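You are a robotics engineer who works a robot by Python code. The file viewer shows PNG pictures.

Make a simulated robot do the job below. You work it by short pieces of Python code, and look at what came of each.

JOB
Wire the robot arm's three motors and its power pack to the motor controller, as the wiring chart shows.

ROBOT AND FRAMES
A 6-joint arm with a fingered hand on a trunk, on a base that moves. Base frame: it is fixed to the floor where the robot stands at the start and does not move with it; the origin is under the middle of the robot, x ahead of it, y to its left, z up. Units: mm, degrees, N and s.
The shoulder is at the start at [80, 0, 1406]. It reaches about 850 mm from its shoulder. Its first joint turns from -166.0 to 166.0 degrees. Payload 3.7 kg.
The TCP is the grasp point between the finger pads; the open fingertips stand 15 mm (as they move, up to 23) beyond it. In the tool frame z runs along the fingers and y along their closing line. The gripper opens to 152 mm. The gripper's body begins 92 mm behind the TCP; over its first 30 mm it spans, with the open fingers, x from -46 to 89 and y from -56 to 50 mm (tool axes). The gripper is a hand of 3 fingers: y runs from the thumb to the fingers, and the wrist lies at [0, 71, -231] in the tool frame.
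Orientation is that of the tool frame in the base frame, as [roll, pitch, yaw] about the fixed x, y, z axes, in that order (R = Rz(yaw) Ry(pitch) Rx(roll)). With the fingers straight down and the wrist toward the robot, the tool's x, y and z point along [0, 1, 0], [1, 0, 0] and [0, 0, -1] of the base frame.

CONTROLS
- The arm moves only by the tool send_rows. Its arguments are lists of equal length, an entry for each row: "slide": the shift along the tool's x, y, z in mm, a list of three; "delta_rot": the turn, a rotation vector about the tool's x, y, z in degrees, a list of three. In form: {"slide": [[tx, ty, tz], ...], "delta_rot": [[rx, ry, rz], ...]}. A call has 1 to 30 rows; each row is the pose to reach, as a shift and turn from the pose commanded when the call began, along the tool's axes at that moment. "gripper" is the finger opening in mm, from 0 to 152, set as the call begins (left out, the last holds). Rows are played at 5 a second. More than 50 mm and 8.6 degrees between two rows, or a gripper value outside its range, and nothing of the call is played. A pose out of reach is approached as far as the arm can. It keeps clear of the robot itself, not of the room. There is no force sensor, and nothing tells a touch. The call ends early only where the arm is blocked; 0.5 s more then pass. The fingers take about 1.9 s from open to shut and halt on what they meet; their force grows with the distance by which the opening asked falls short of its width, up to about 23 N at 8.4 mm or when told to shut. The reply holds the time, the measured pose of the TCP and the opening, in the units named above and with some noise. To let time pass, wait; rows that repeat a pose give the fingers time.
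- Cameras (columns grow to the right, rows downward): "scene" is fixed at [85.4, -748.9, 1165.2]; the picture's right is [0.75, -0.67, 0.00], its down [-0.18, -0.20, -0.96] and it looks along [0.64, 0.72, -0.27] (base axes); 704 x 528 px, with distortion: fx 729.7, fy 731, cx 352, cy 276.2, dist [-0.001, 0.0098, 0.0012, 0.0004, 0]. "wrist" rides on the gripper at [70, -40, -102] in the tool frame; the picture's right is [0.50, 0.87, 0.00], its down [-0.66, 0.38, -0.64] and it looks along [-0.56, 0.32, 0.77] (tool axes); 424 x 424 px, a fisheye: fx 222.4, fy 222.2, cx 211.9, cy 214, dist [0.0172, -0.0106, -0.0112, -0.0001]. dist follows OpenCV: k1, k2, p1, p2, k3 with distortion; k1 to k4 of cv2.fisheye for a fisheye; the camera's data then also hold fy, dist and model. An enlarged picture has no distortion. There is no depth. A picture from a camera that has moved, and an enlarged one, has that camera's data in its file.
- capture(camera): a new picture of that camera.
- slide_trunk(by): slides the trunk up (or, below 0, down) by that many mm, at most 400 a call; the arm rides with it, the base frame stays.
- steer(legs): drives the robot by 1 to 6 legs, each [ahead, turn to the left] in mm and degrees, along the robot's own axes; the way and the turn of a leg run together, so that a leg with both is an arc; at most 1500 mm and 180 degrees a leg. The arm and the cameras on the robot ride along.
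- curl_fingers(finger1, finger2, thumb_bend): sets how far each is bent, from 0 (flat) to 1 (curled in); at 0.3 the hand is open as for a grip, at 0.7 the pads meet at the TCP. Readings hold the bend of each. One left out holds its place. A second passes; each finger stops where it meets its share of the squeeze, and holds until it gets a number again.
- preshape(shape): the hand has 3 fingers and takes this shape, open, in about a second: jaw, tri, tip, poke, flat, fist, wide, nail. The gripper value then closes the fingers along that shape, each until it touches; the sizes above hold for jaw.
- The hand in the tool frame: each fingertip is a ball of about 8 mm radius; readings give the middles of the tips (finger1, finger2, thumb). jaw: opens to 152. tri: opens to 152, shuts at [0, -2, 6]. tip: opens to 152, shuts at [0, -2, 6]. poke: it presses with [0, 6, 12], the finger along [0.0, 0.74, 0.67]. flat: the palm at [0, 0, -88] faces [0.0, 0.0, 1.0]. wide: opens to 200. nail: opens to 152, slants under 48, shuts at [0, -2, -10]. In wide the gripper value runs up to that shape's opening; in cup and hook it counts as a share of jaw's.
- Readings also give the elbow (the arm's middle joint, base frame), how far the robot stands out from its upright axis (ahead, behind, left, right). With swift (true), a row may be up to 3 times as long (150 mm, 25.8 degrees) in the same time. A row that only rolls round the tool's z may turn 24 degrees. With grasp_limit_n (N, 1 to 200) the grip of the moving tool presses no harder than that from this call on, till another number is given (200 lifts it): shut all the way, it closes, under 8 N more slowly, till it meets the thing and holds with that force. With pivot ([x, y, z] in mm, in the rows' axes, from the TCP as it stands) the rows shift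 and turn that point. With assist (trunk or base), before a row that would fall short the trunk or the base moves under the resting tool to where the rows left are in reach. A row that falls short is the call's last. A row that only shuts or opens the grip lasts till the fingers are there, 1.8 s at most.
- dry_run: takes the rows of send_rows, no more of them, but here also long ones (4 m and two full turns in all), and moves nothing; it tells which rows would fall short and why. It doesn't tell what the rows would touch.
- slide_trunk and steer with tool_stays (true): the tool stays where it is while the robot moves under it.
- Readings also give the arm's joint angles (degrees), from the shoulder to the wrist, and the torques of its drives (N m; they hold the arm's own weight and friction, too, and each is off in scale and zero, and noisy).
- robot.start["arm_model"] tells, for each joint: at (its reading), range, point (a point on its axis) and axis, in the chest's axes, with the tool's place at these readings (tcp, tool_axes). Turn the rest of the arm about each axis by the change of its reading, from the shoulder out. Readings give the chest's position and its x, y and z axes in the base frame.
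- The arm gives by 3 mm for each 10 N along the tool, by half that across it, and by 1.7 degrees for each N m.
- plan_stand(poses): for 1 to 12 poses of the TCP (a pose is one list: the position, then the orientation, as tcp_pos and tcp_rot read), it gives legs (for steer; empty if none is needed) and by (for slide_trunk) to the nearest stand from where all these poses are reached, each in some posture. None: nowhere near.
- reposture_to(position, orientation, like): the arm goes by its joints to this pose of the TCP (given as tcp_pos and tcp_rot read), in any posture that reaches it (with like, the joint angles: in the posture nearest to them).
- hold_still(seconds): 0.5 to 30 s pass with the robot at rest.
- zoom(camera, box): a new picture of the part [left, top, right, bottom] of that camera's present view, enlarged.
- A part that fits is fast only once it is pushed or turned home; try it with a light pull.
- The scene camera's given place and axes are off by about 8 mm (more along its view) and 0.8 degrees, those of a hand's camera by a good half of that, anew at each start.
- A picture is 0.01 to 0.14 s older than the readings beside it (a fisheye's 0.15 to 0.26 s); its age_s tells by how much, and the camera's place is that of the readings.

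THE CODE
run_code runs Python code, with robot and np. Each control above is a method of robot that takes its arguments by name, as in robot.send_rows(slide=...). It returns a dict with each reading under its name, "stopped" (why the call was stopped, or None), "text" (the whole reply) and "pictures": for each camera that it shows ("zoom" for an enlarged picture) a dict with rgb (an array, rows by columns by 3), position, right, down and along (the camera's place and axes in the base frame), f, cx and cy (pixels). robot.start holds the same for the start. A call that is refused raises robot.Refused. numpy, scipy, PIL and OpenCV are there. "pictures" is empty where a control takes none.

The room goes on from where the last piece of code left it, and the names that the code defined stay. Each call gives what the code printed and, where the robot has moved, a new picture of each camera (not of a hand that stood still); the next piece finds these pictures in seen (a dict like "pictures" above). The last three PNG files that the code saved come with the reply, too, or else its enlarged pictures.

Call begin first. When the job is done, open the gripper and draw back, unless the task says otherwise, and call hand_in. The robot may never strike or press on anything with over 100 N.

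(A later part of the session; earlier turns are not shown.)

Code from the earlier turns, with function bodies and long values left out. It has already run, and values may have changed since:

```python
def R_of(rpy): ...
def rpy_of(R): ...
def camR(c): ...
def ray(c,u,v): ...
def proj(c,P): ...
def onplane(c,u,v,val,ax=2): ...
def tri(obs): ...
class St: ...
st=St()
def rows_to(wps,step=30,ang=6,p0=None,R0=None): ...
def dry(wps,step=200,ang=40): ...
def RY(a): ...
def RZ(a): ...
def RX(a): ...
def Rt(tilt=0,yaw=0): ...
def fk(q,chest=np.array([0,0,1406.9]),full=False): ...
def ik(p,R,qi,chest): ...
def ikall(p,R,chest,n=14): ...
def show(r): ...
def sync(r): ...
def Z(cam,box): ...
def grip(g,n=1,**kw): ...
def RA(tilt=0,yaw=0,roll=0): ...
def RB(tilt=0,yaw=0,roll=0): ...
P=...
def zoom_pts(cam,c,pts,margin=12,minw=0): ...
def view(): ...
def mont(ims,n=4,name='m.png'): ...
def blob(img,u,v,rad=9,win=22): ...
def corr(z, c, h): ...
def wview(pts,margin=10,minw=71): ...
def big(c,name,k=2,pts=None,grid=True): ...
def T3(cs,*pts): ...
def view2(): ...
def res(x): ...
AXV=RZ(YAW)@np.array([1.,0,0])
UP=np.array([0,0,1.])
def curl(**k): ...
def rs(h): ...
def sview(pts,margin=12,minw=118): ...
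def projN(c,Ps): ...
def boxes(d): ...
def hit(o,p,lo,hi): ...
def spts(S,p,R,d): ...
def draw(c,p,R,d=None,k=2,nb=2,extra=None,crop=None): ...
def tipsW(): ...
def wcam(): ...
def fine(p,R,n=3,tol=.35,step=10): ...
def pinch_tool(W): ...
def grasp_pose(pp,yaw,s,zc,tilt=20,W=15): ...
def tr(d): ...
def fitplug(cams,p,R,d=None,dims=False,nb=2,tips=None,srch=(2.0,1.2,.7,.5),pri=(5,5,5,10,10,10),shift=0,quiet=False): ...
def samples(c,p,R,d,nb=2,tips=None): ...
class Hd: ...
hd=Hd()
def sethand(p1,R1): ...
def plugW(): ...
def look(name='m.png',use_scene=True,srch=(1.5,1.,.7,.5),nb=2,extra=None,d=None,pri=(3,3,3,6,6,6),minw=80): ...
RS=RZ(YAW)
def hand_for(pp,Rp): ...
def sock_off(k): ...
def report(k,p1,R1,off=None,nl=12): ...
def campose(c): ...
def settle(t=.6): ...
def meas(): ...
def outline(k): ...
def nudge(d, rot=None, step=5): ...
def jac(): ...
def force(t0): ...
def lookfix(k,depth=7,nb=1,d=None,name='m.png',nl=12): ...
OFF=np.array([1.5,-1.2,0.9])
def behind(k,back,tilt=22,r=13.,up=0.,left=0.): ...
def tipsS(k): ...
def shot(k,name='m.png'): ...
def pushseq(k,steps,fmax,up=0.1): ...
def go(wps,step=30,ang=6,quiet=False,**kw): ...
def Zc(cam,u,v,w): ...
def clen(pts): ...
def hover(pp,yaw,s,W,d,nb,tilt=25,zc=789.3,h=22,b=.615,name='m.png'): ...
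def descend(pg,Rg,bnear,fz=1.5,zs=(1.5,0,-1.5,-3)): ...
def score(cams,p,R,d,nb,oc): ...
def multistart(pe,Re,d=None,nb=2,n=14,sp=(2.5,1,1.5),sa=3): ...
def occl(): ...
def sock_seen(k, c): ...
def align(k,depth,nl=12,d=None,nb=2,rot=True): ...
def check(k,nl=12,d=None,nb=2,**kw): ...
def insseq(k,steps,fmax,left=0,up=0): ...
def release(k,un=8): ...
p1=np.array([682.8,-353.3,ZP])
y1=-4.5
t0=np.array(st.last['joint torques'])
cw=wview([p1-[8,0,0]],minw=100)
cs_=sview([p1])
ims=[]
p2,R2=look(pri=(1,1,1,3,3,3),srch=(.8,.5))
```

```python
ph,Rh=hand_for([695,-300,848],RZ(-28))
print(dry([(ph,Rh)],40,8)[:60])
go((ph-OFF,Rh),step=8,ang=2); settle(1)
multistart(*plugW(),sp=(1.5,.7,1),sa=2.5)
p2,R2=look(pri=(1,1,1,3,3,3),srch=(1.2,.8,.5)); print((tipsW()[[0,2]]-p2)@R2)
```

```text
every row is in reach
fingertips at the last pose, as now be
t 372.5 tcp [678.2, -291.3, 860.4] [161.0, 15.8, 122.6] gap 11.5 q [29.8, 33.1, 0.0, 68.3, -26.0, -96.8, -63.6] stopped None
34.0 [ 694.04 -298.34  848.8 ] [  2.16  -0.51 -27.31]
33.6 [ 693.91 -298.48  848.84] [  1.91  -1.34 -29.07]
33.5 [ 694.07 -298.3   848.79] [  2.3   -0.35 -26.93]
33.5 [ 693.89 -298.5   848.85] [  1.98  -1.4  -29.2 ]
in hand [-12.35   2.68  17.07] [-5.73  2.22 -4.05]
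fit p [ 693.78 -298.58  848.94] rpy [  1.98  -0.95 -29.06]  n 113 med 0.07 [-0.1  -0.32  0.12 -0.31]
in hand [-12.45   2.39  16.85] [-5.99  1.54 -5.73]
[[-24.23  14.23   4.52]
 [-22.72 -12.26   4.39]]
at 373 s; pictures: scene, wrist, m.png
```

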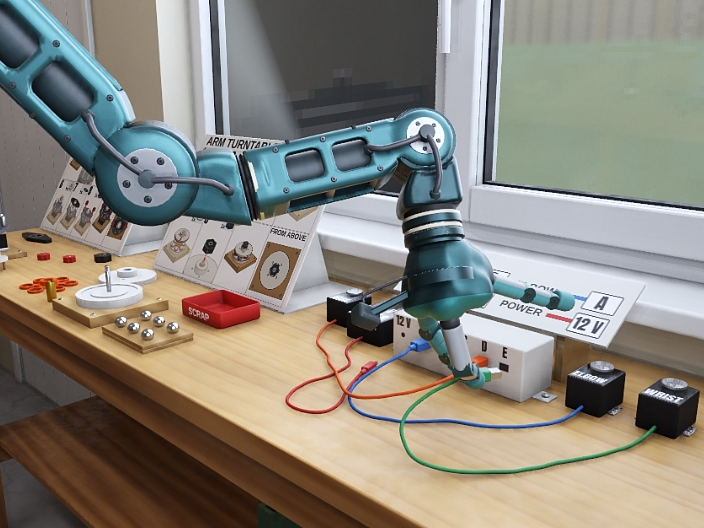

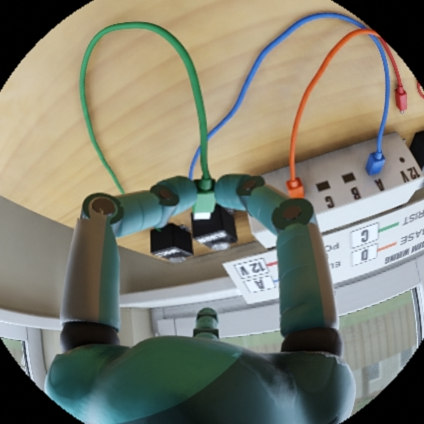

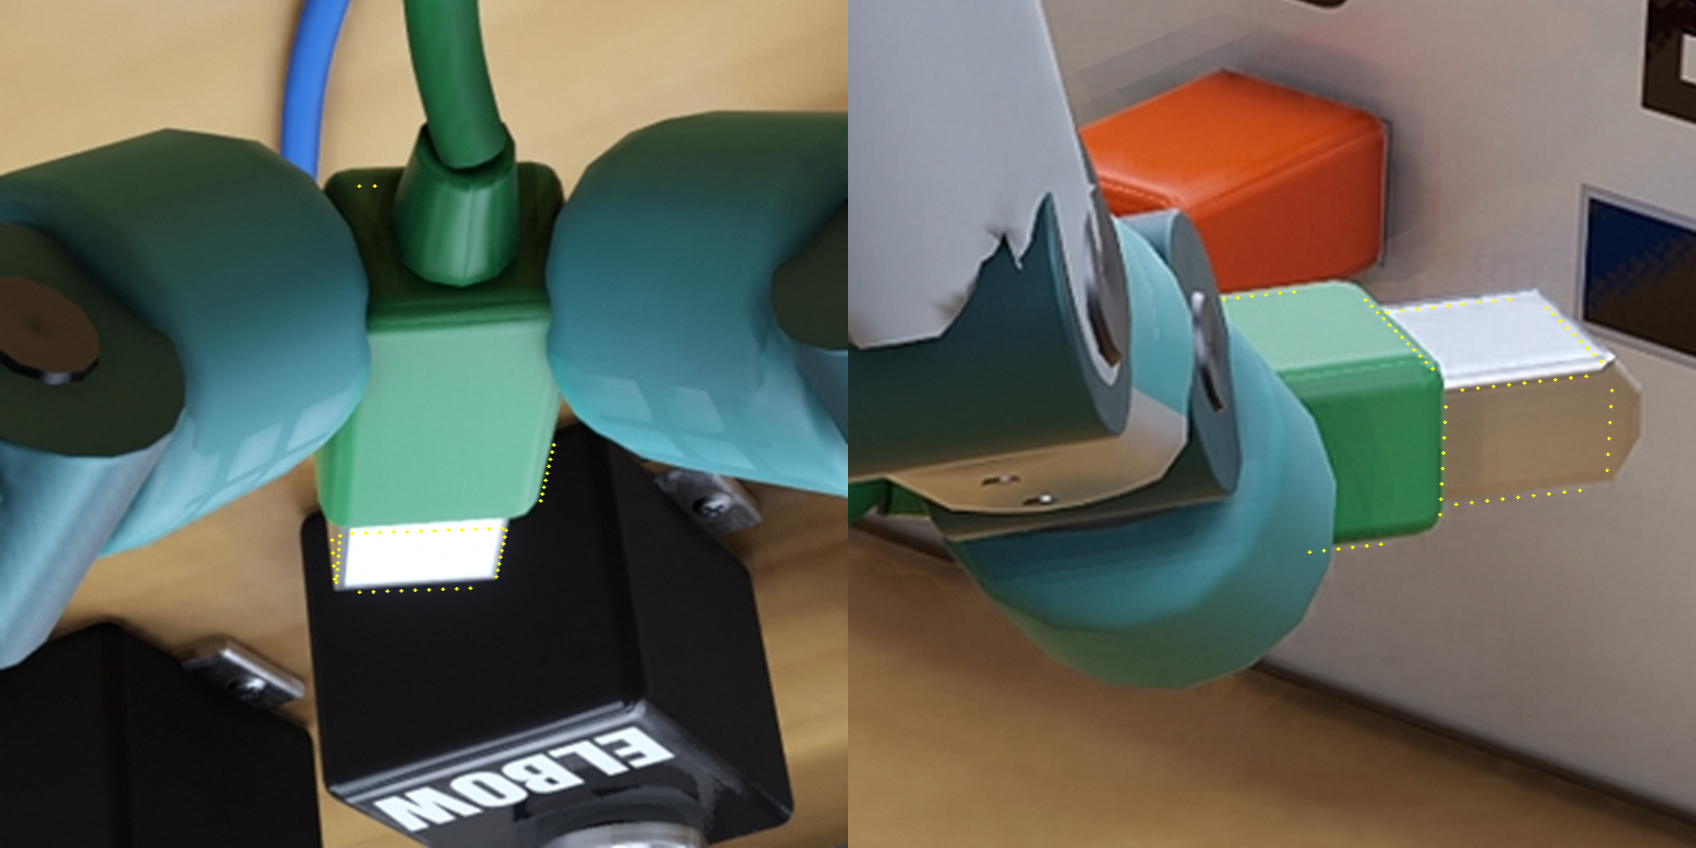

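```python
look(pri=(.6,.6,.6,1,1,1),srch=(1.6,1.,.6),use_scene=False,name=None)
w=[hand_for([700,-240,852],RZ(-5)),hand_for([712,-199,848],RS),hand_for(P['C']-AXV*40+UP*5,RS)]
w=[(p-OFF,R) for p,R in w]
print(dry(w,40,8)[:200])
go(w,step=8,ang=2); settle(1); t0=np.array(st.last['joint torques'])
hd.off=np.zeros(3); e=check('C'); print(tipsS('C'))
```

```text
fit p [ 693.31 -298.45  848.61] rpy [  1.83  -1.38 -29.32]  n 49 med 0.08 [-0.01 -0.03]
in hand [-12.02   2.01  16.95] [-6.14  1.08 -5.92]
every row is in reach
fingertips at the last pose, as now bent (base frame): [[712.0, -185.0, 830.0], [824.0, -187.0, 896.0], [715.0, -212.0, 830.0]]
t 378.7 tcp [719.9, -198.3, 837.7] [163.4, 15.6, 155.4] gap 11.5 q [21.0, 31.5, 0.0, 66.3, -24.4, -84.3, -83.7] stopped None
fit p [ 737.95 -197.53  826.8 ] rpy [-0.33 -0.41  3.46]  n 50 med 0.09 [ 0.   -0.01]
in hand [-11.99   2.02  16.99] [-6.47  0.97 -5.43]
rim top [ 0.1  38.86] left [ 0.55 39.32] right [-0.35 44.66]
tip rel socket (depth,left,up) [-27.55   0.47   6.3 ] rpy [-0.33 -0.41  0.53]
[[-63.35  15.01  11.31]
 [-61.71 -11.47  11.1 ]]
at 380 s; pictures: scene, wrist, m.png
```

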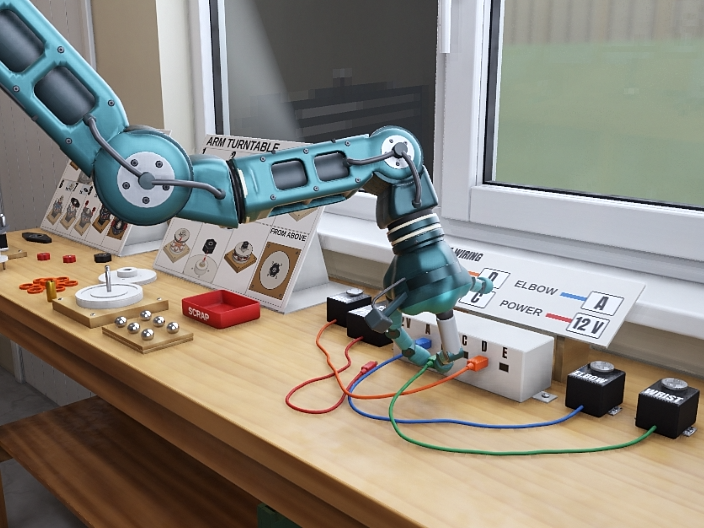

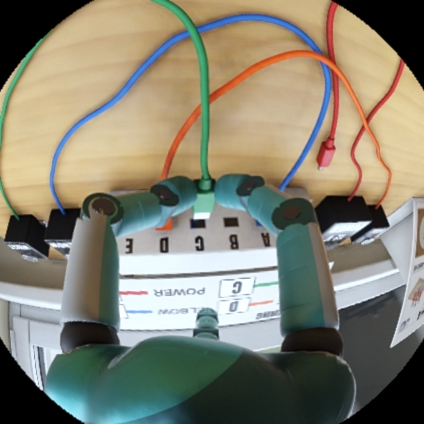

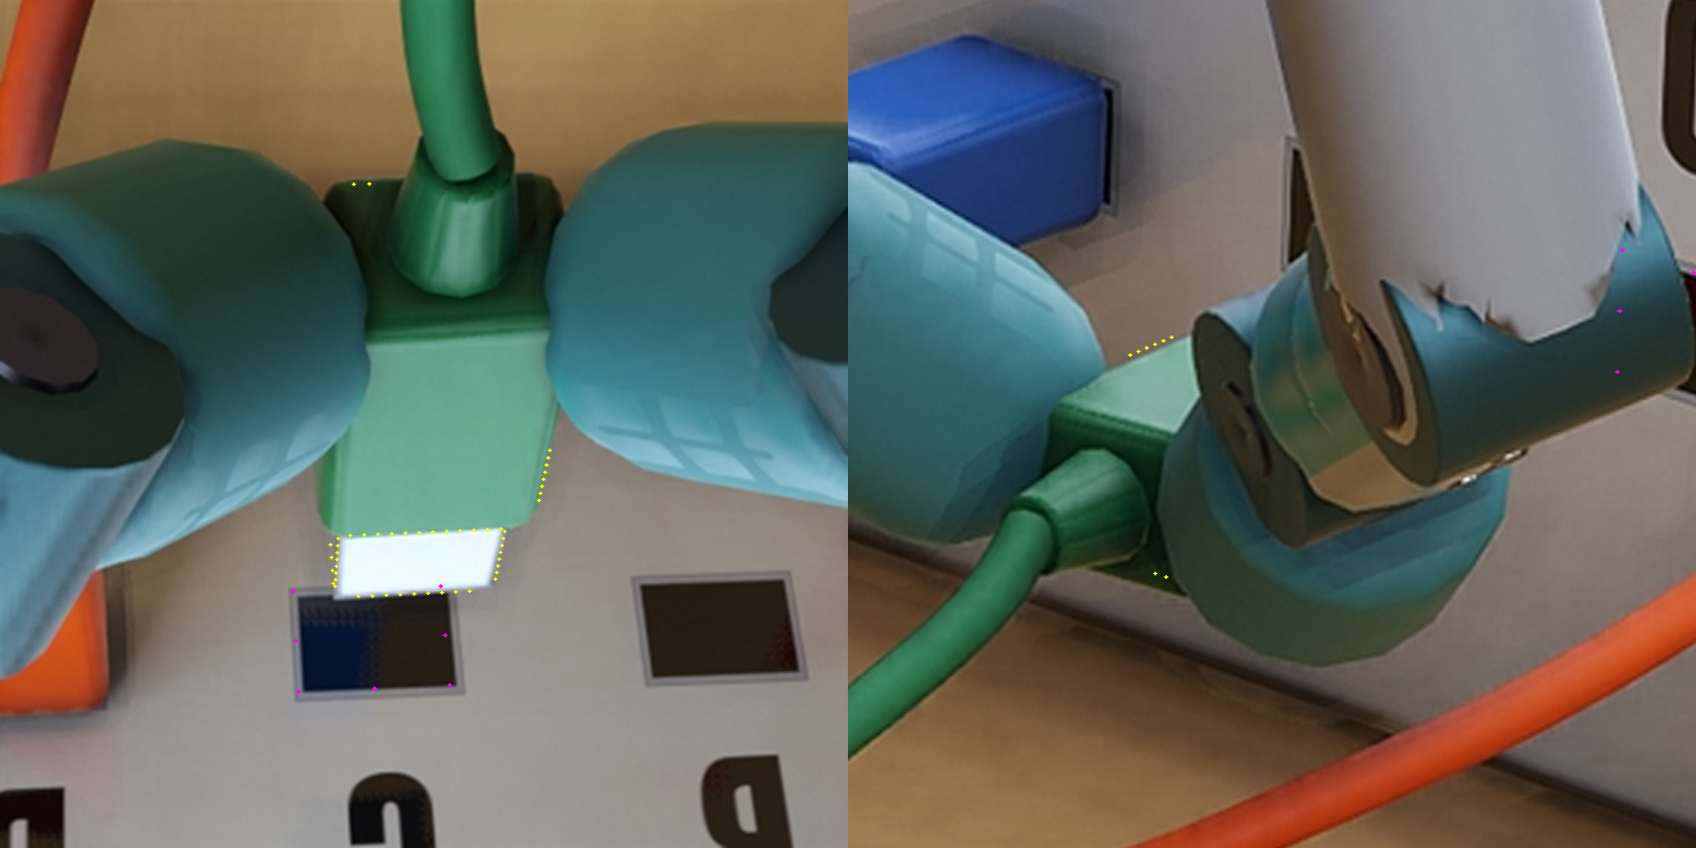

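```python
align('C',-13); e=check('C',name=None); print(force(t0))
align('C',-6); e=check('C'); print(force(t0),tipsS('C'))
```

```text
m-cmd [ 1.91 -0.99  2.26] tq [0.23, 14.57, 0.44, 5.42, -0.38, 0.21, 0.03] [13.3, 7.1, 5.7] [0.2, -15.8, 2.9]
fit p [ 752.57 -197.76  820.64] rpy [ 0.04 -0.15  2.59]  n 47 med 0.06 [-0.01 -0.  ]
in hand [-11.99   1.95  16.96] [-6.52  0.85 -5.66]
rim top [ 0.3  38.59] left [ 0.2  35.21] right [-0.   43.12]
tip rel socket (depth,left,up) [-12.96  -0.34  -0.12] rpy [ 0.04 -0.15 -0.34]
[0.03 0.04 0.95]
m-cmd [ 1.52 -2.95  1.4 ] tq [0.19, 14.45, 0.18, 5.29, -0.4, 0.22, 0.06] [13.3, 7.1, 5.7] [0.2, -15.8, 2.9]
fit p [ 759.16 -199.04  819.87] rpy [-0.09  0.06  3.13]  n 46 med 0.05 [-0.01 -0.01]
in hand [-11.96   1.91  16.95] [-6.64  0.8  -5.69]
rim top [-0.95 33.74] left [-1.5  35.31] right [ 1.75 41.28]
tip rel socket (depth,left,up) [-6.45 -0.11  0.31] rpy [-0.09  0.06  0.2 ]
[0.2  0.02 0.54] [[-42.09  12.49   4.72]
 [-40.47 -13.99   4.31]]
at 383 s; pictures: scene, wrist, m.png
```

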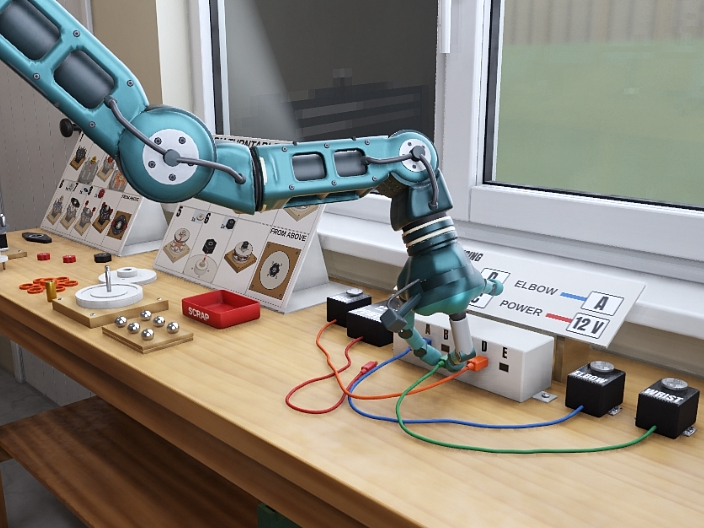

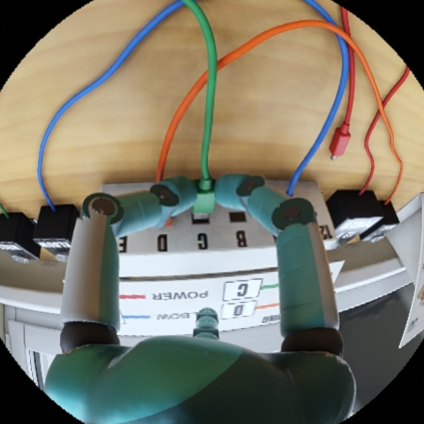

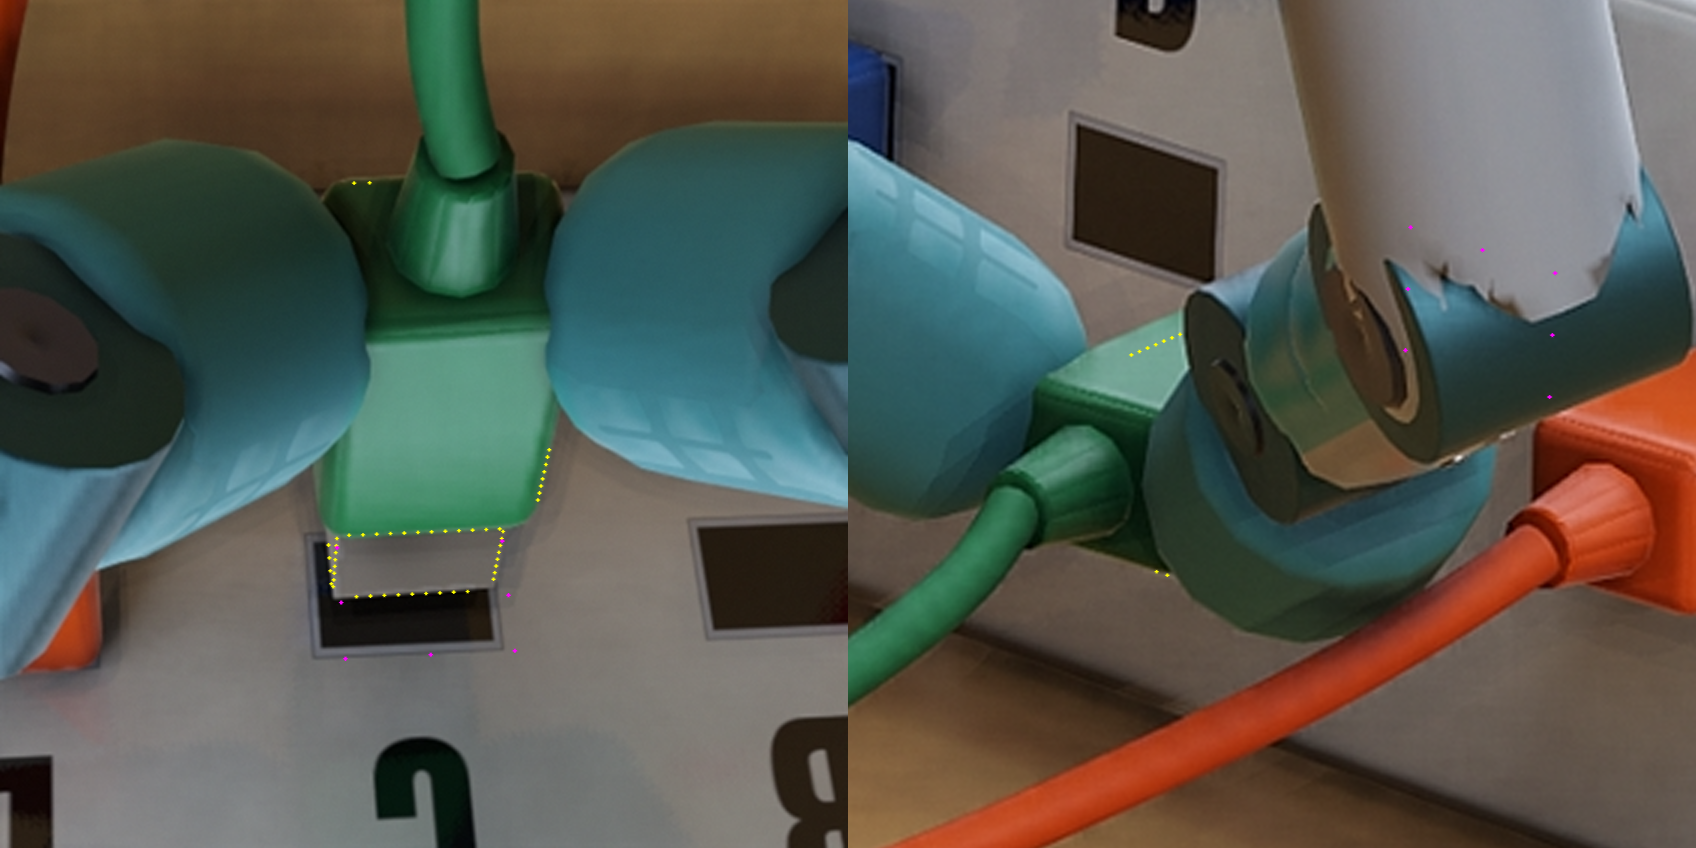

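```python
t0=np.array(st.last['joint torques']); insseq('C',[6,3,2.5,2.5],4.6,up=-.2)
```

```text
m-cmd [1.56 0.56 3.24] tq [0.15, 14.8, 0.49, 5.68, -0.43, 0.25, 0.03] [13.3, 7.1, 5.7] [0.2, -15.8, 2.9]
F [-0.27  0.17  1.05] [-36.06  15.98   6.35 -34.4  -10.49   5.96]
m-cmd [ 1.76 -1.36  1.07] tq [0.1, 15.72, 0.43, 5.91, -0.23, 0.55, 0.18] [13.3, 7.1, 5.7] [0.2, -15.8, 2.9]
F [ 1.25 -0.27  1.05] [-32.86  14.08   4.21 -31.21 -12.39   3.75]
m-cmd [ 0.11 -1.27  1.78] tq [-0.79, 17.02, 0.28, 6.04, -0.08, 0.94, 0.27] [13.3, 7.1, 5.7] [0.2, -15.8, 2.9]
F [3.37 0.39 1.37] [-31.98  14.17   4.88 -30.39 -12.31   4.5 ]
m-cmd [-0.85 -0.92  2.61] tq [-0.35, 16.89, 0.2, 6.03, -0.17, 0.84, 0.3] [13.3, 7.1, 5.7] [0.2, -15.8, 2.9]
F [ 2.73 -0.12  1.53] [-30.49  14.53   5.77 -28.86 -11.95   5.31]
at 389 s; pictures: scene, wrist, a.png
```

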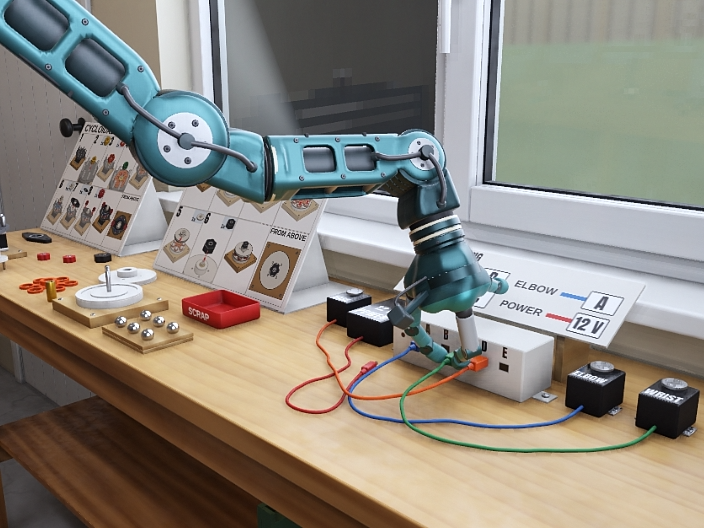

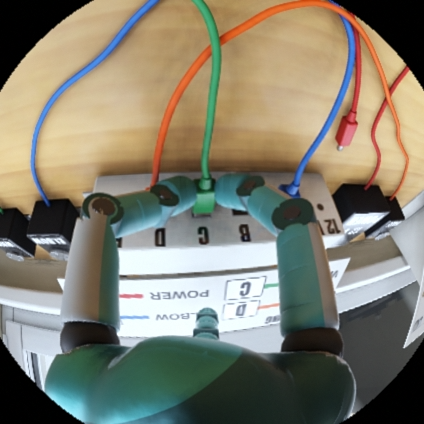

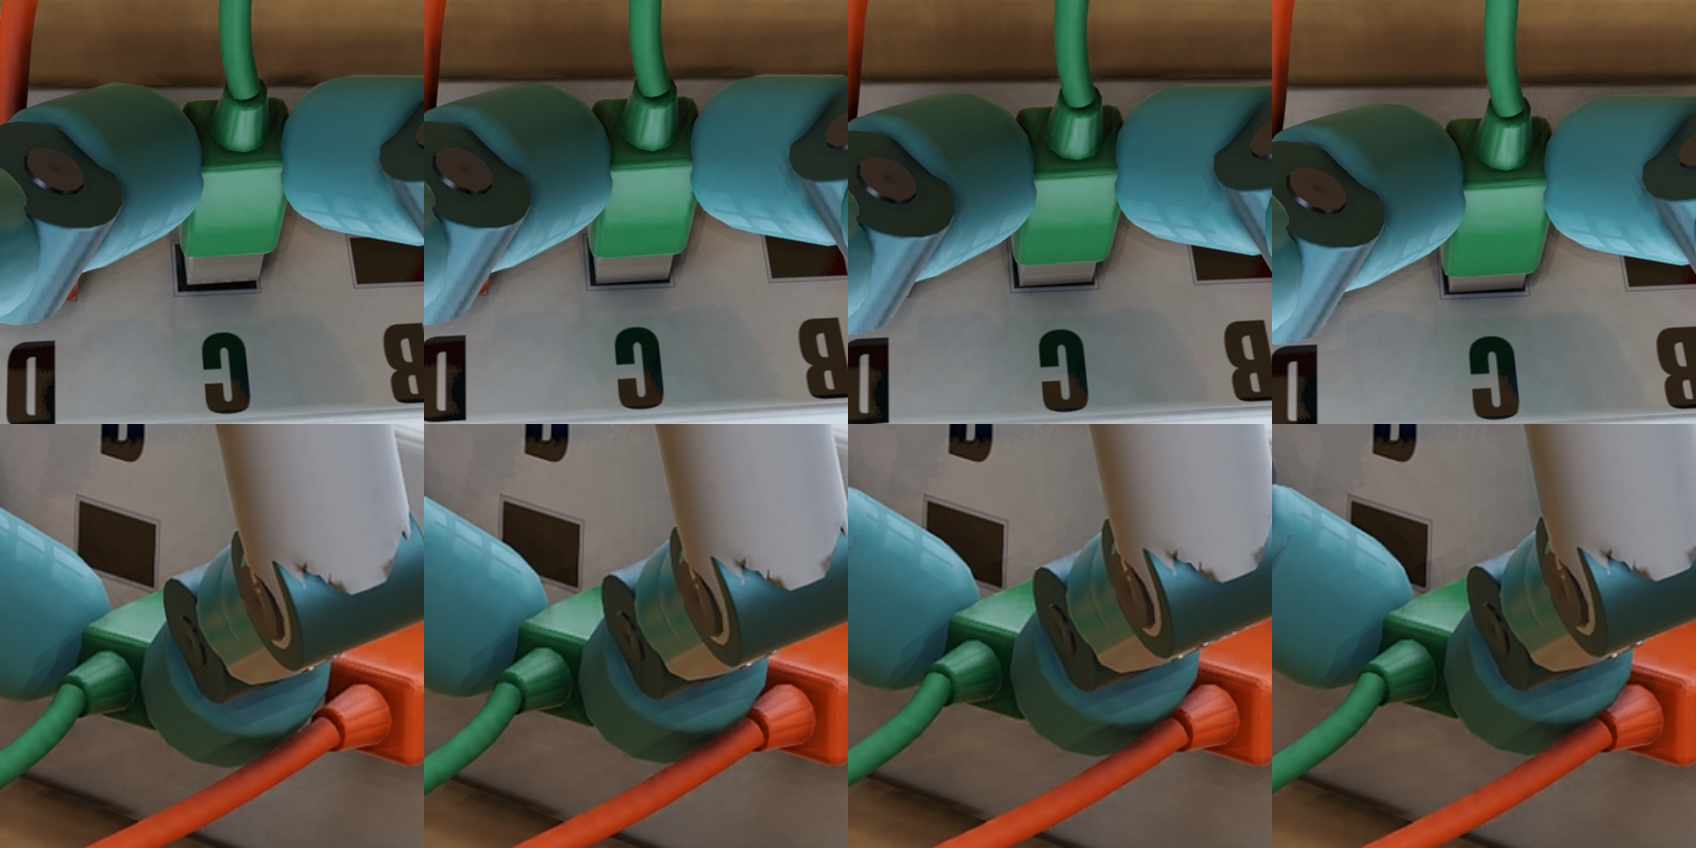

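```python
insseq('C',[2.2,2.2],5.5)
```

```text
m-cmd [-1.18 -0.66  2.6 ] tq [-0.97, 17.89, 0.59, 6.68, 0.1, 1.42, 0.48] [13.3, 7.1, 5.7] [0.2, -15.8, 2.9]
F [ 5.49 -0.08  1.1 ] [-28.59  14.81   5.78 -27.05 -11.67   5.32]
m-cmd [-1.52 -2.48  2.94] tq [-2.51, 16.95, 0.32, 6.11, 0.62, 1.47, 0.4] [16.8, 10.3, 8.1] [0.2, -12.4, 7.8]
F [ 6.7   2.24 -0.79] [-27.63  17.71   3.83 -22.21  -9.83   2.09]
at 391 s; pictures: scene, wrist, a.png
```

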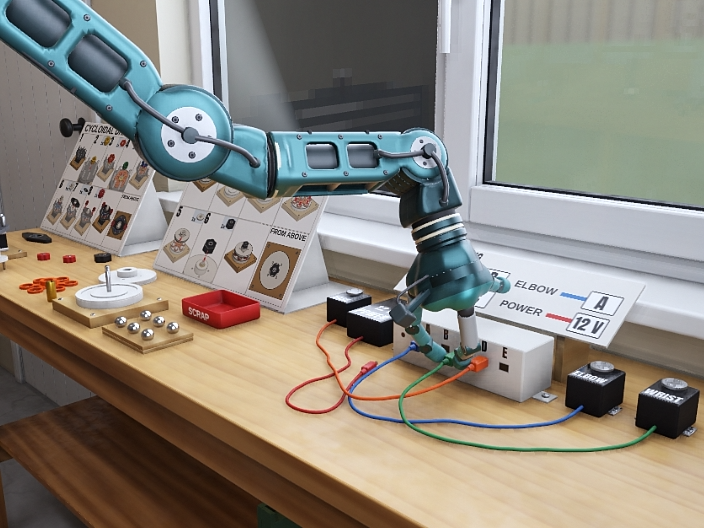

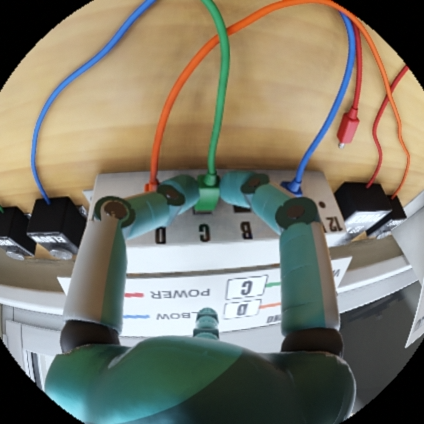

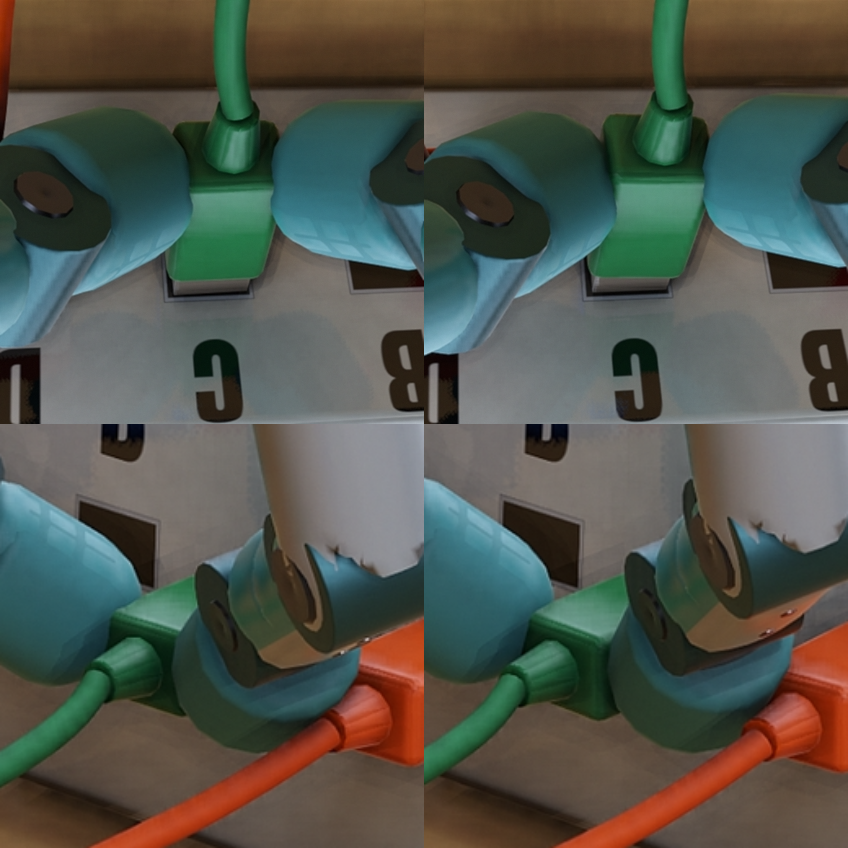

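```python
nudge([-2.5,0,0],step=1.5); print(force(t0))
curl(finger1=.625,thumb_bend=.645); settle(); print(force(t0),tipsS('C').ravel())
nudge([-6,0.5,0.5],step=2); print(force(t0),tipsS('C').ravel())
nudge([-10,0,0],step=2); print(force(t0),tipsS('C').ravel())
go(behind('C',48,r=10,up=0.8),step=3,ang=2,quiet=True); 
curl(finger1=.675,thumb_bend=.675); settle(); print(tipsS('C').ravel()); t0=np.array(st.last['joint torques'])
shot('C')
```

```text
m-cmd [ 0.51 -2.39  4.71] tq [-1.24, 15.56, 0.38, 5.11, 0.18, 0.71, 0.12] [16.0, 7.9, 6.9] [-0.4, -13.8, 7.7]
[ 2.93  1.47 -0.56]
{'finger1': 0.625, 'thumb_bend': 0.645} [0.62, 0.0, 0.67] [[18.9, 11.0, 7.3], [-102.0, 60.3, -15.8], [0.6, -18.7, 8.5]] 19.9
[-0.32 -4.12  0.37] [-28.17  22.73   3.85 -25.63 -15.27   2.43]
m-cmd [ 0.56 -0.79  1.89] tq [1.08, 16.01, 0.32, 5.26, -0.73, 0.7, 0.21] [18.9, 11.0, 7.3] [0.2, -28.2, 11.7]
[ 1.96 -2.53 -0.41] [-35.92  21.34   3.7  -33.17 -21.02  -6.5 ]
m-cmd [ 1.46 -1.57  1.29] tq [0.62, 15.22, 0.22, 4.99, -0.58, 0.15, 0.03] [19.6, 10.3, 5.5] [-0.6, -29.2, 11.8]
[-0.22 -0.75  0.7 ] [-46.51  19.99   4.37 -41.9  -23.05  -7.25]
{'finger1': 0.675, 'thumb_bend': 0.675} [0.67, 0.0, 0.67] [[12.0, 6.0, 6.5], [-102.0, 60.3, -15.8], [0.0, -14.0, 7.6]] 9.6
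[-50.21  11.38   0.47 -49.44 -11.94  -0.49]
at 401 s; pictures: scene, wrist, m.png
```

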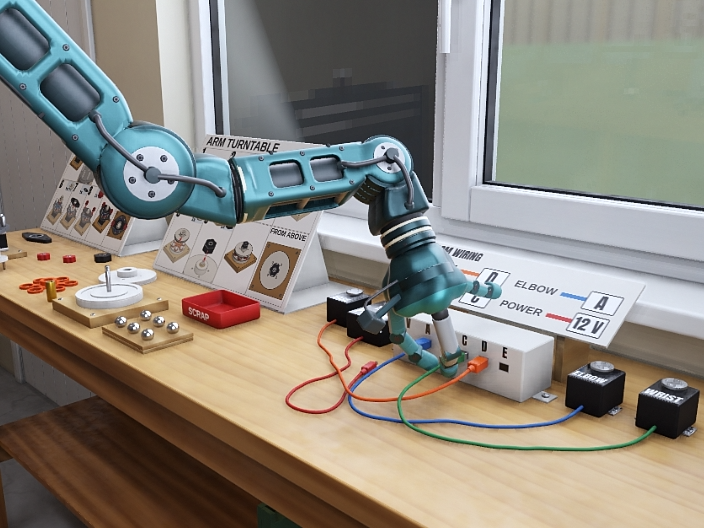

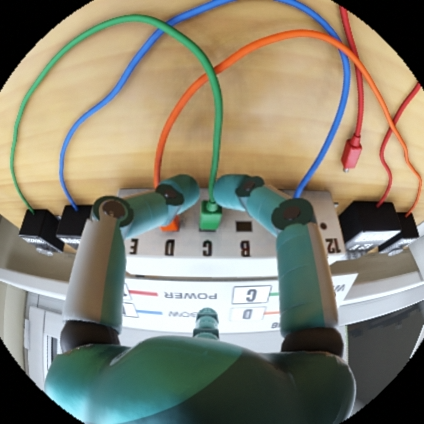

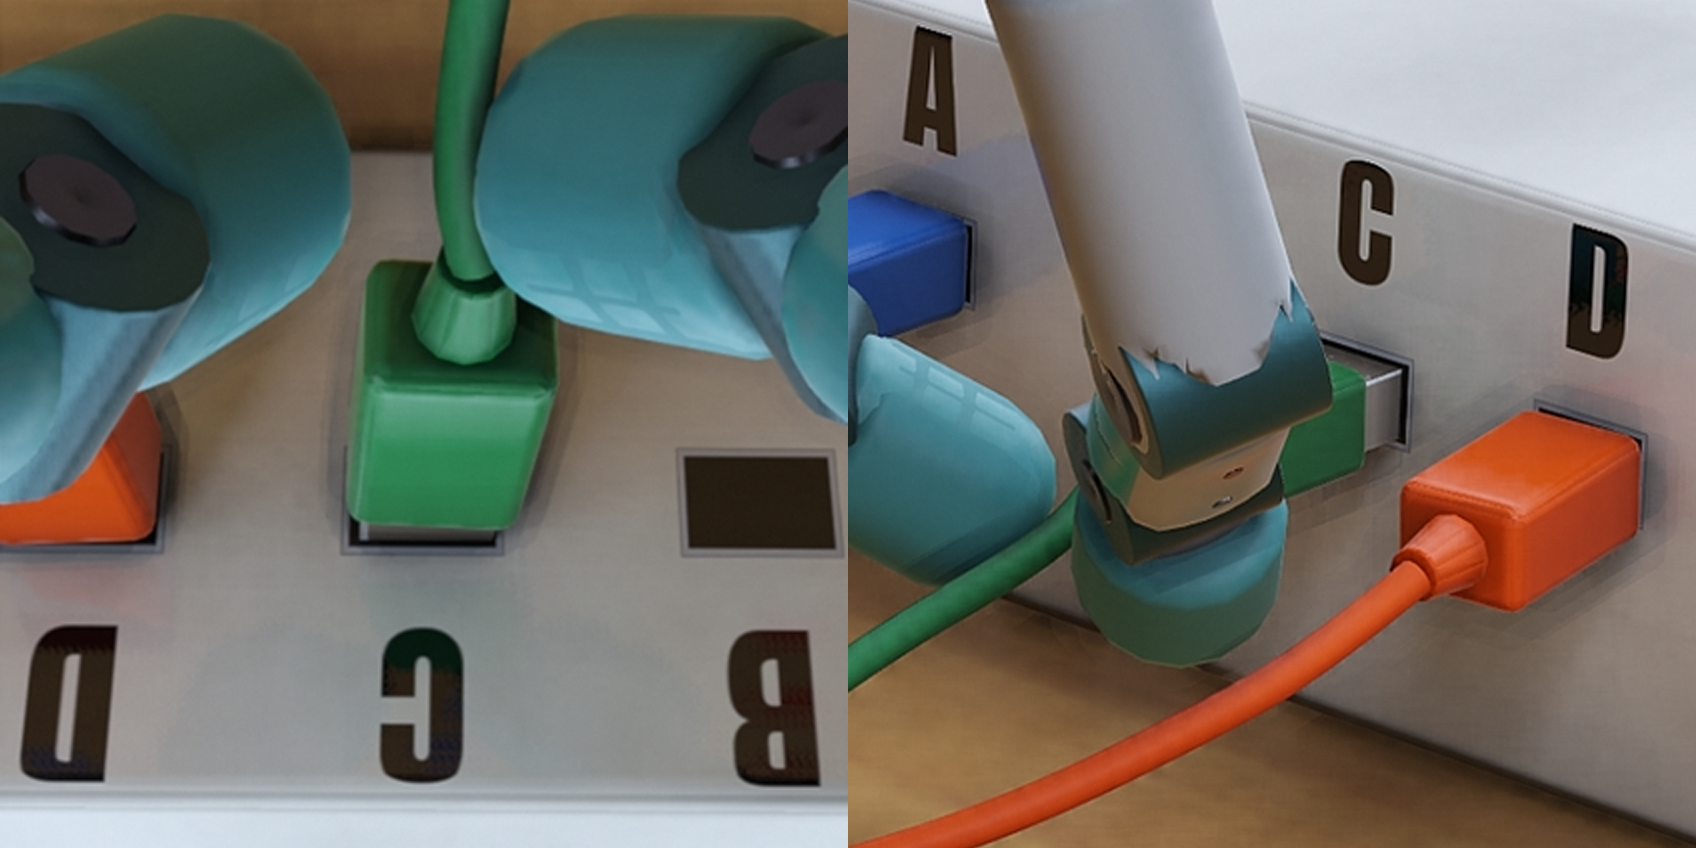

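```python
nudge([3.5,2.0,0.3],step=2); curl(finger1=.69,thumb_bend=.69); settle(); print(force(t0),tipsS('C').ravel())
curl(finger1=.705,thumb_bend=.705); settle(); print(force(t0),tipsS('C').ravel())
nudge([1,-1.5,0],step=1); print(force(t0),tipsS('C').ravel())
pushseq('C',[3,3,3,3],11)
```

```text
m-cmd [ 0.77 -0.98  2.19] tq [0.48, 14.27, 0.3, 5.48, -0.57, 0.21, 0.01] [12.0, 6.0, 6.5] [0.0, -14.0, 7.6]
{'finger1': 0.69, 'thumb_bend': 0.69} [0.68, 0.0, 0.69] [[10.7, 6.1, 7.6], [-102.0, 60.3, -15.8], [-0.4, -11.0, 7.3]] 4.3
[ 0.31 -0.39  0.11] [-45.87  13.     0.49 -45.05  -7.37   1.05]
{'finger1': 0.705, 'thumb_bend': 0.705} [0.69, 0.0, 0.69] [[8.8, 5.9, 7.0], [-102.0, 60.3, -15.8], [0.0, -10.3, 5.8]] 2.5
[ 1.14 -0.3   0.62] [-44.88  11.89   1.59 -45.82  -6.54   2.42]
m-cmd [-0.89 -1.97  1.11] tq [-0.46, 16.0, 0.22, 6.09, -0.38, 1.0, 0.36] [6.1, 4.2, 5.3] [0.0, -10.3, 5.8]
[ 3.91 -0.56 -0.46] [-44.41   6.53   2.68 -46.07  -9.07   1.4 ]
m-cmd [-0.67  0.76  2.1 ] tq [-0.81, 15.79, 0.15, 5.84, -0.27, 1.19, 0.42] [7.5, 5.0, 6.8] [-0.3, -2.6, 2.8]
F [ 5.29 -0.53 -2.06] [-41.38  10.65   2.27 -40.15   0.15   7.04]
m-cmd [-1.74 -0.9   2.47] tq [-0.44, 15.45, 0.38, 5.37, -0.44, 0.89, 0.34] [7.2, 3.5, 6.9] [-0.1, -10.3, 7.5]
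F [ 4.2  -0.8  -2.07] [-39.88   7.55   2.66 -40.21  -8.05   1.82]
m-cmd [-2.06 -1.57  2.85] tq [-1.09, 16.97, 0.25, 6.27, 0.0, 1.41, 0.49] [8.4, 4.8, 5.0] [0.1, -8.8, 6.0]
F [ 6.34 -0.3  -0.99] [-38.28   8.6    4.99 -37.57  -7.32   4.11]
m-cmd [-4.74 -2.41  0.98] tq [-2.35, 18.15, -0.16, 7.53, 0.29, 1.69, 0.53] [10.5, 6.0, 8.9] [-0.1, -6.5, 4.9]
F [6.65 1.96 1.98] [-37.66   9.88  -0.63 -36.45  -6.27   4.07]
at 414 s; pictures: scene, wrist, a.png
```

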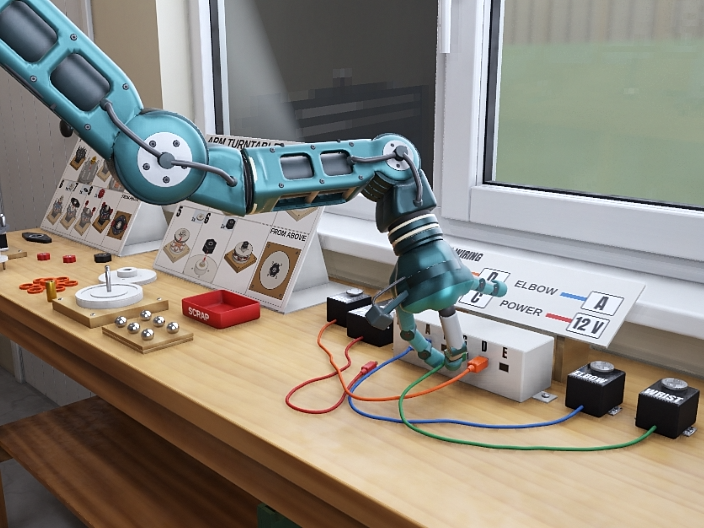

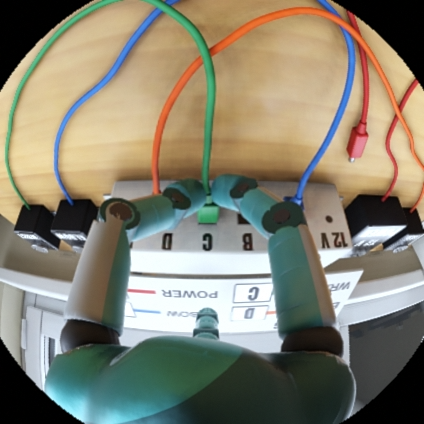

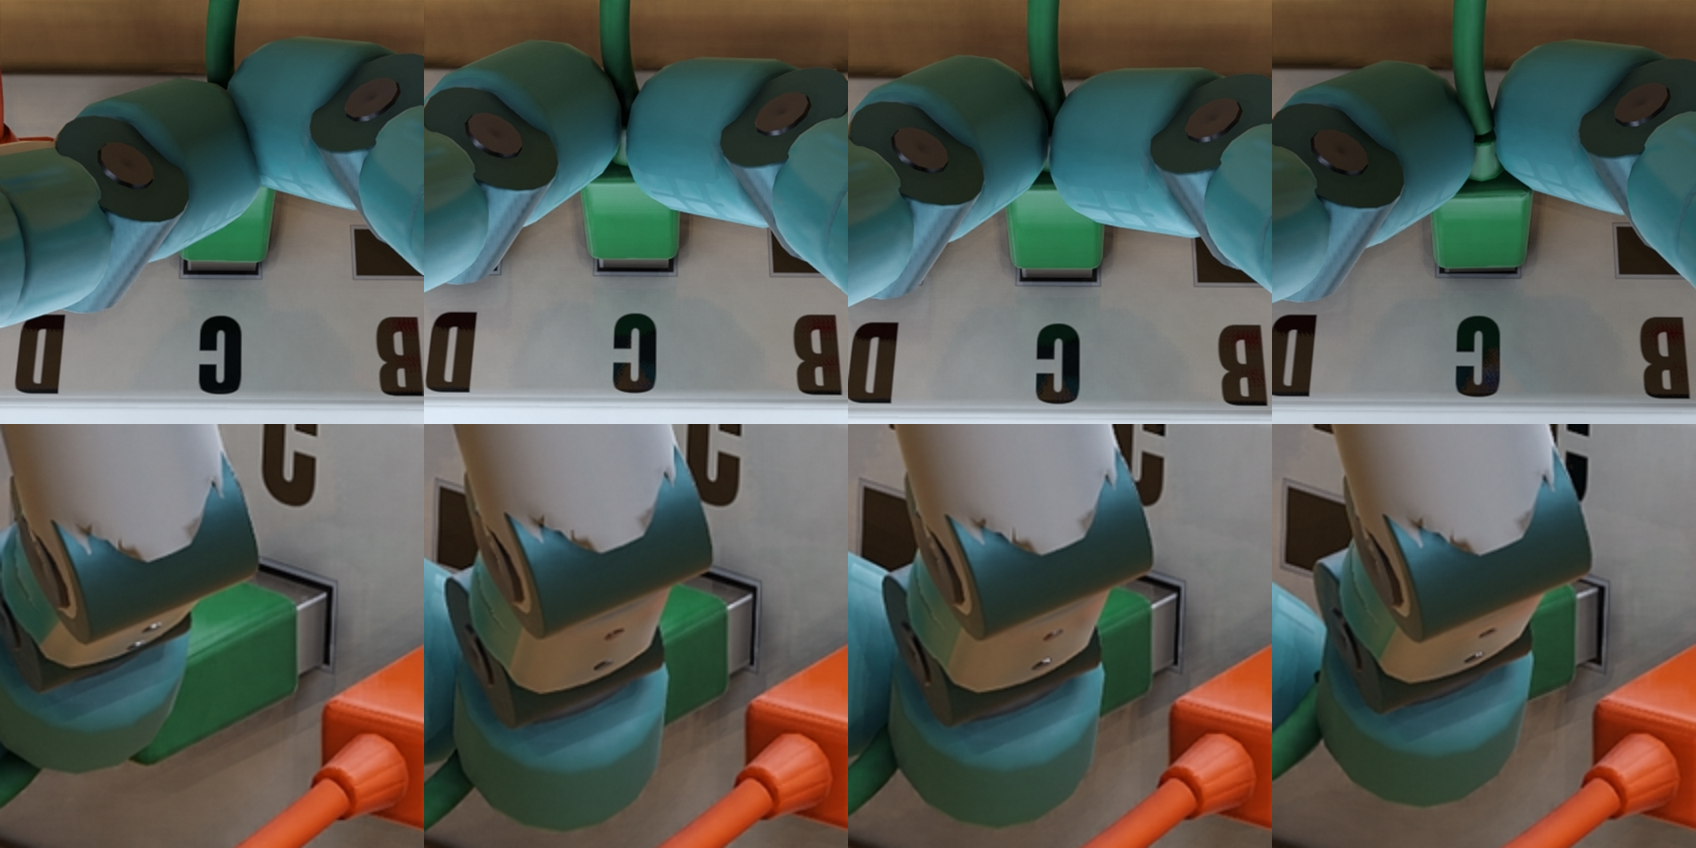

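```python
pushseq('C',[3,3,3,3],14,up=-.12)
```

```text
m-cmd [-4.96 -2.47  0.88] tq [-3.12, 19.42, 0.31, 8.06, 0.44, 2.26, 0.74] [10.8, 5.7, 8.6] [-0.1, -8.2, 6.3]
F [9.45 2.13 1.78] [-35.39   9.72  -0.95 -34.    -7.79   1.98]
m-cmd [-5.28 -2.63  1.92] tq [-1.47, 19.0, 0.53, 7.91, 0.24, 2.51, 0.92] [9.3, 5.7, 9.0] [-0.4, -9.8, 7.8]
F [10.77 -1.37 -1.09] [-31.38   8.78  -0.19 -31.25  -9.5    1.07]
m-cmd [-8.17 -1.79  1.14] tq [-3.92, 21.04, 0.14, 8.36, 0.65, 3.35, 1.14] [9.0, 4.8, 7.7] [0.6, -9.2, 6.4]
F [15.29  1.03 -1.11] [-31.93   8.69  -0.19 -32.23  -7.63   1.06]
at 419 s; pictures: scene, wrist, a.png
```

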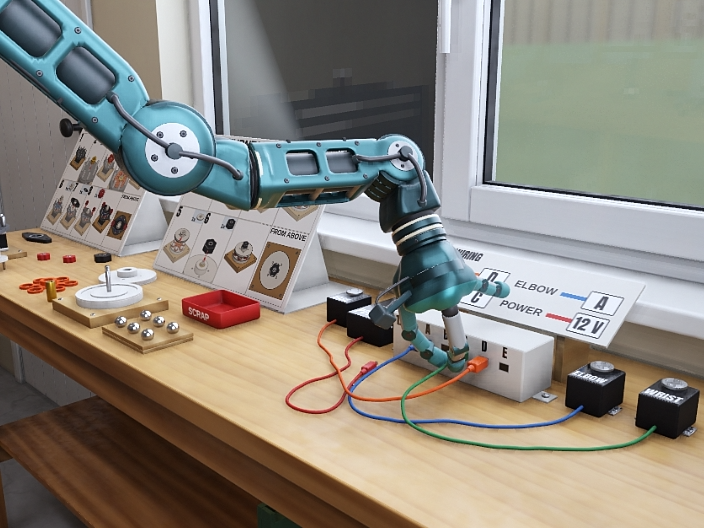

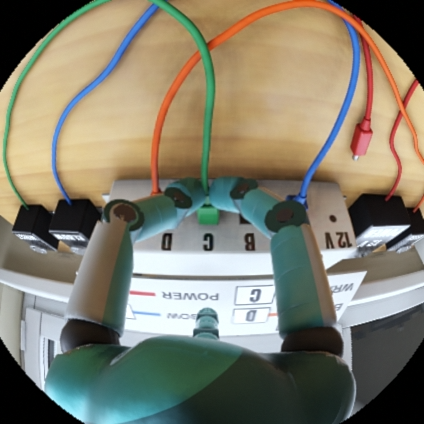

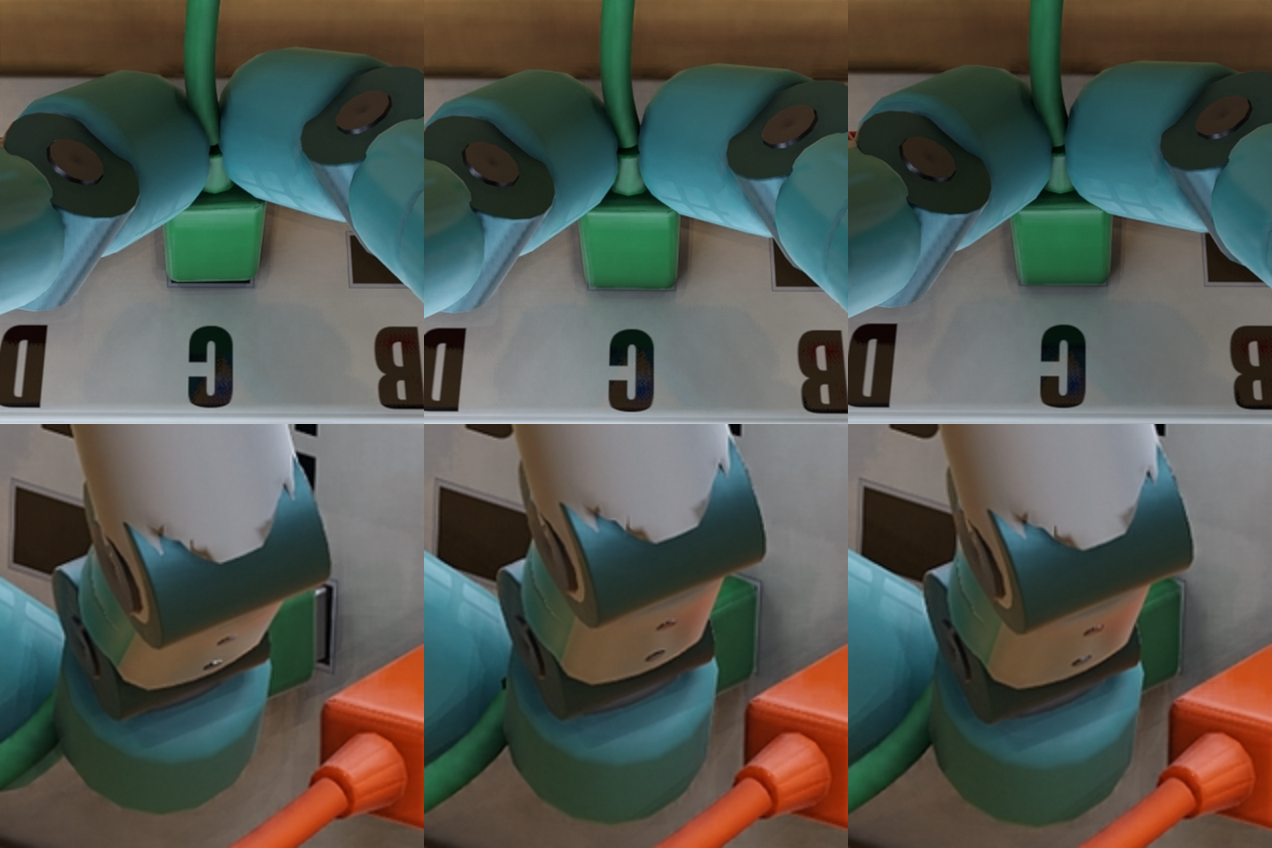

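```python
nudge([-10.5,0,0],step=2); print('F',force(t0),tipsS('C').ravel())
curl(finger1=.665,thumb_bend=.672); settle(); print('F',force(t0),tipsS('C').ravel())
go([(st.p-AXV*5+UP*5,None),(st.p-AXV*12+UP*50,None)],step=5,quiet=True); settle()
b=sview([P['A']-AXV*20,P['D']-AXV*20],minw=118); big(b,'a.png',1.5)
```

```text
m-cmd [ 2.04 -1.63  0.93] tq [-0.08, 13.77, 0.15, 4.97, -0.43, -0.07, -0.09] [9.2, 4.9, 5.5] [0.6, -9.2, 6.4]
F [-1.08  0.94  0.26] [-33.04   9.03   1.57 -32.37  -7.48   0.8 ]
{'finger1': 0.665, 'thumb_bend': 0.672} [0.66, 0.0, 0.67] [[14.0, 7.3, 5.5], [-102.0, 60.3, -15.8], [-0.2, -13.9, 6.6]] 11.7
F [-0.27  0.09  1.04] [-36.22  13.76   0.41 -34.26 -11.7   -0.11]
at 426 s; pictures: scene, wrist, a.png
```

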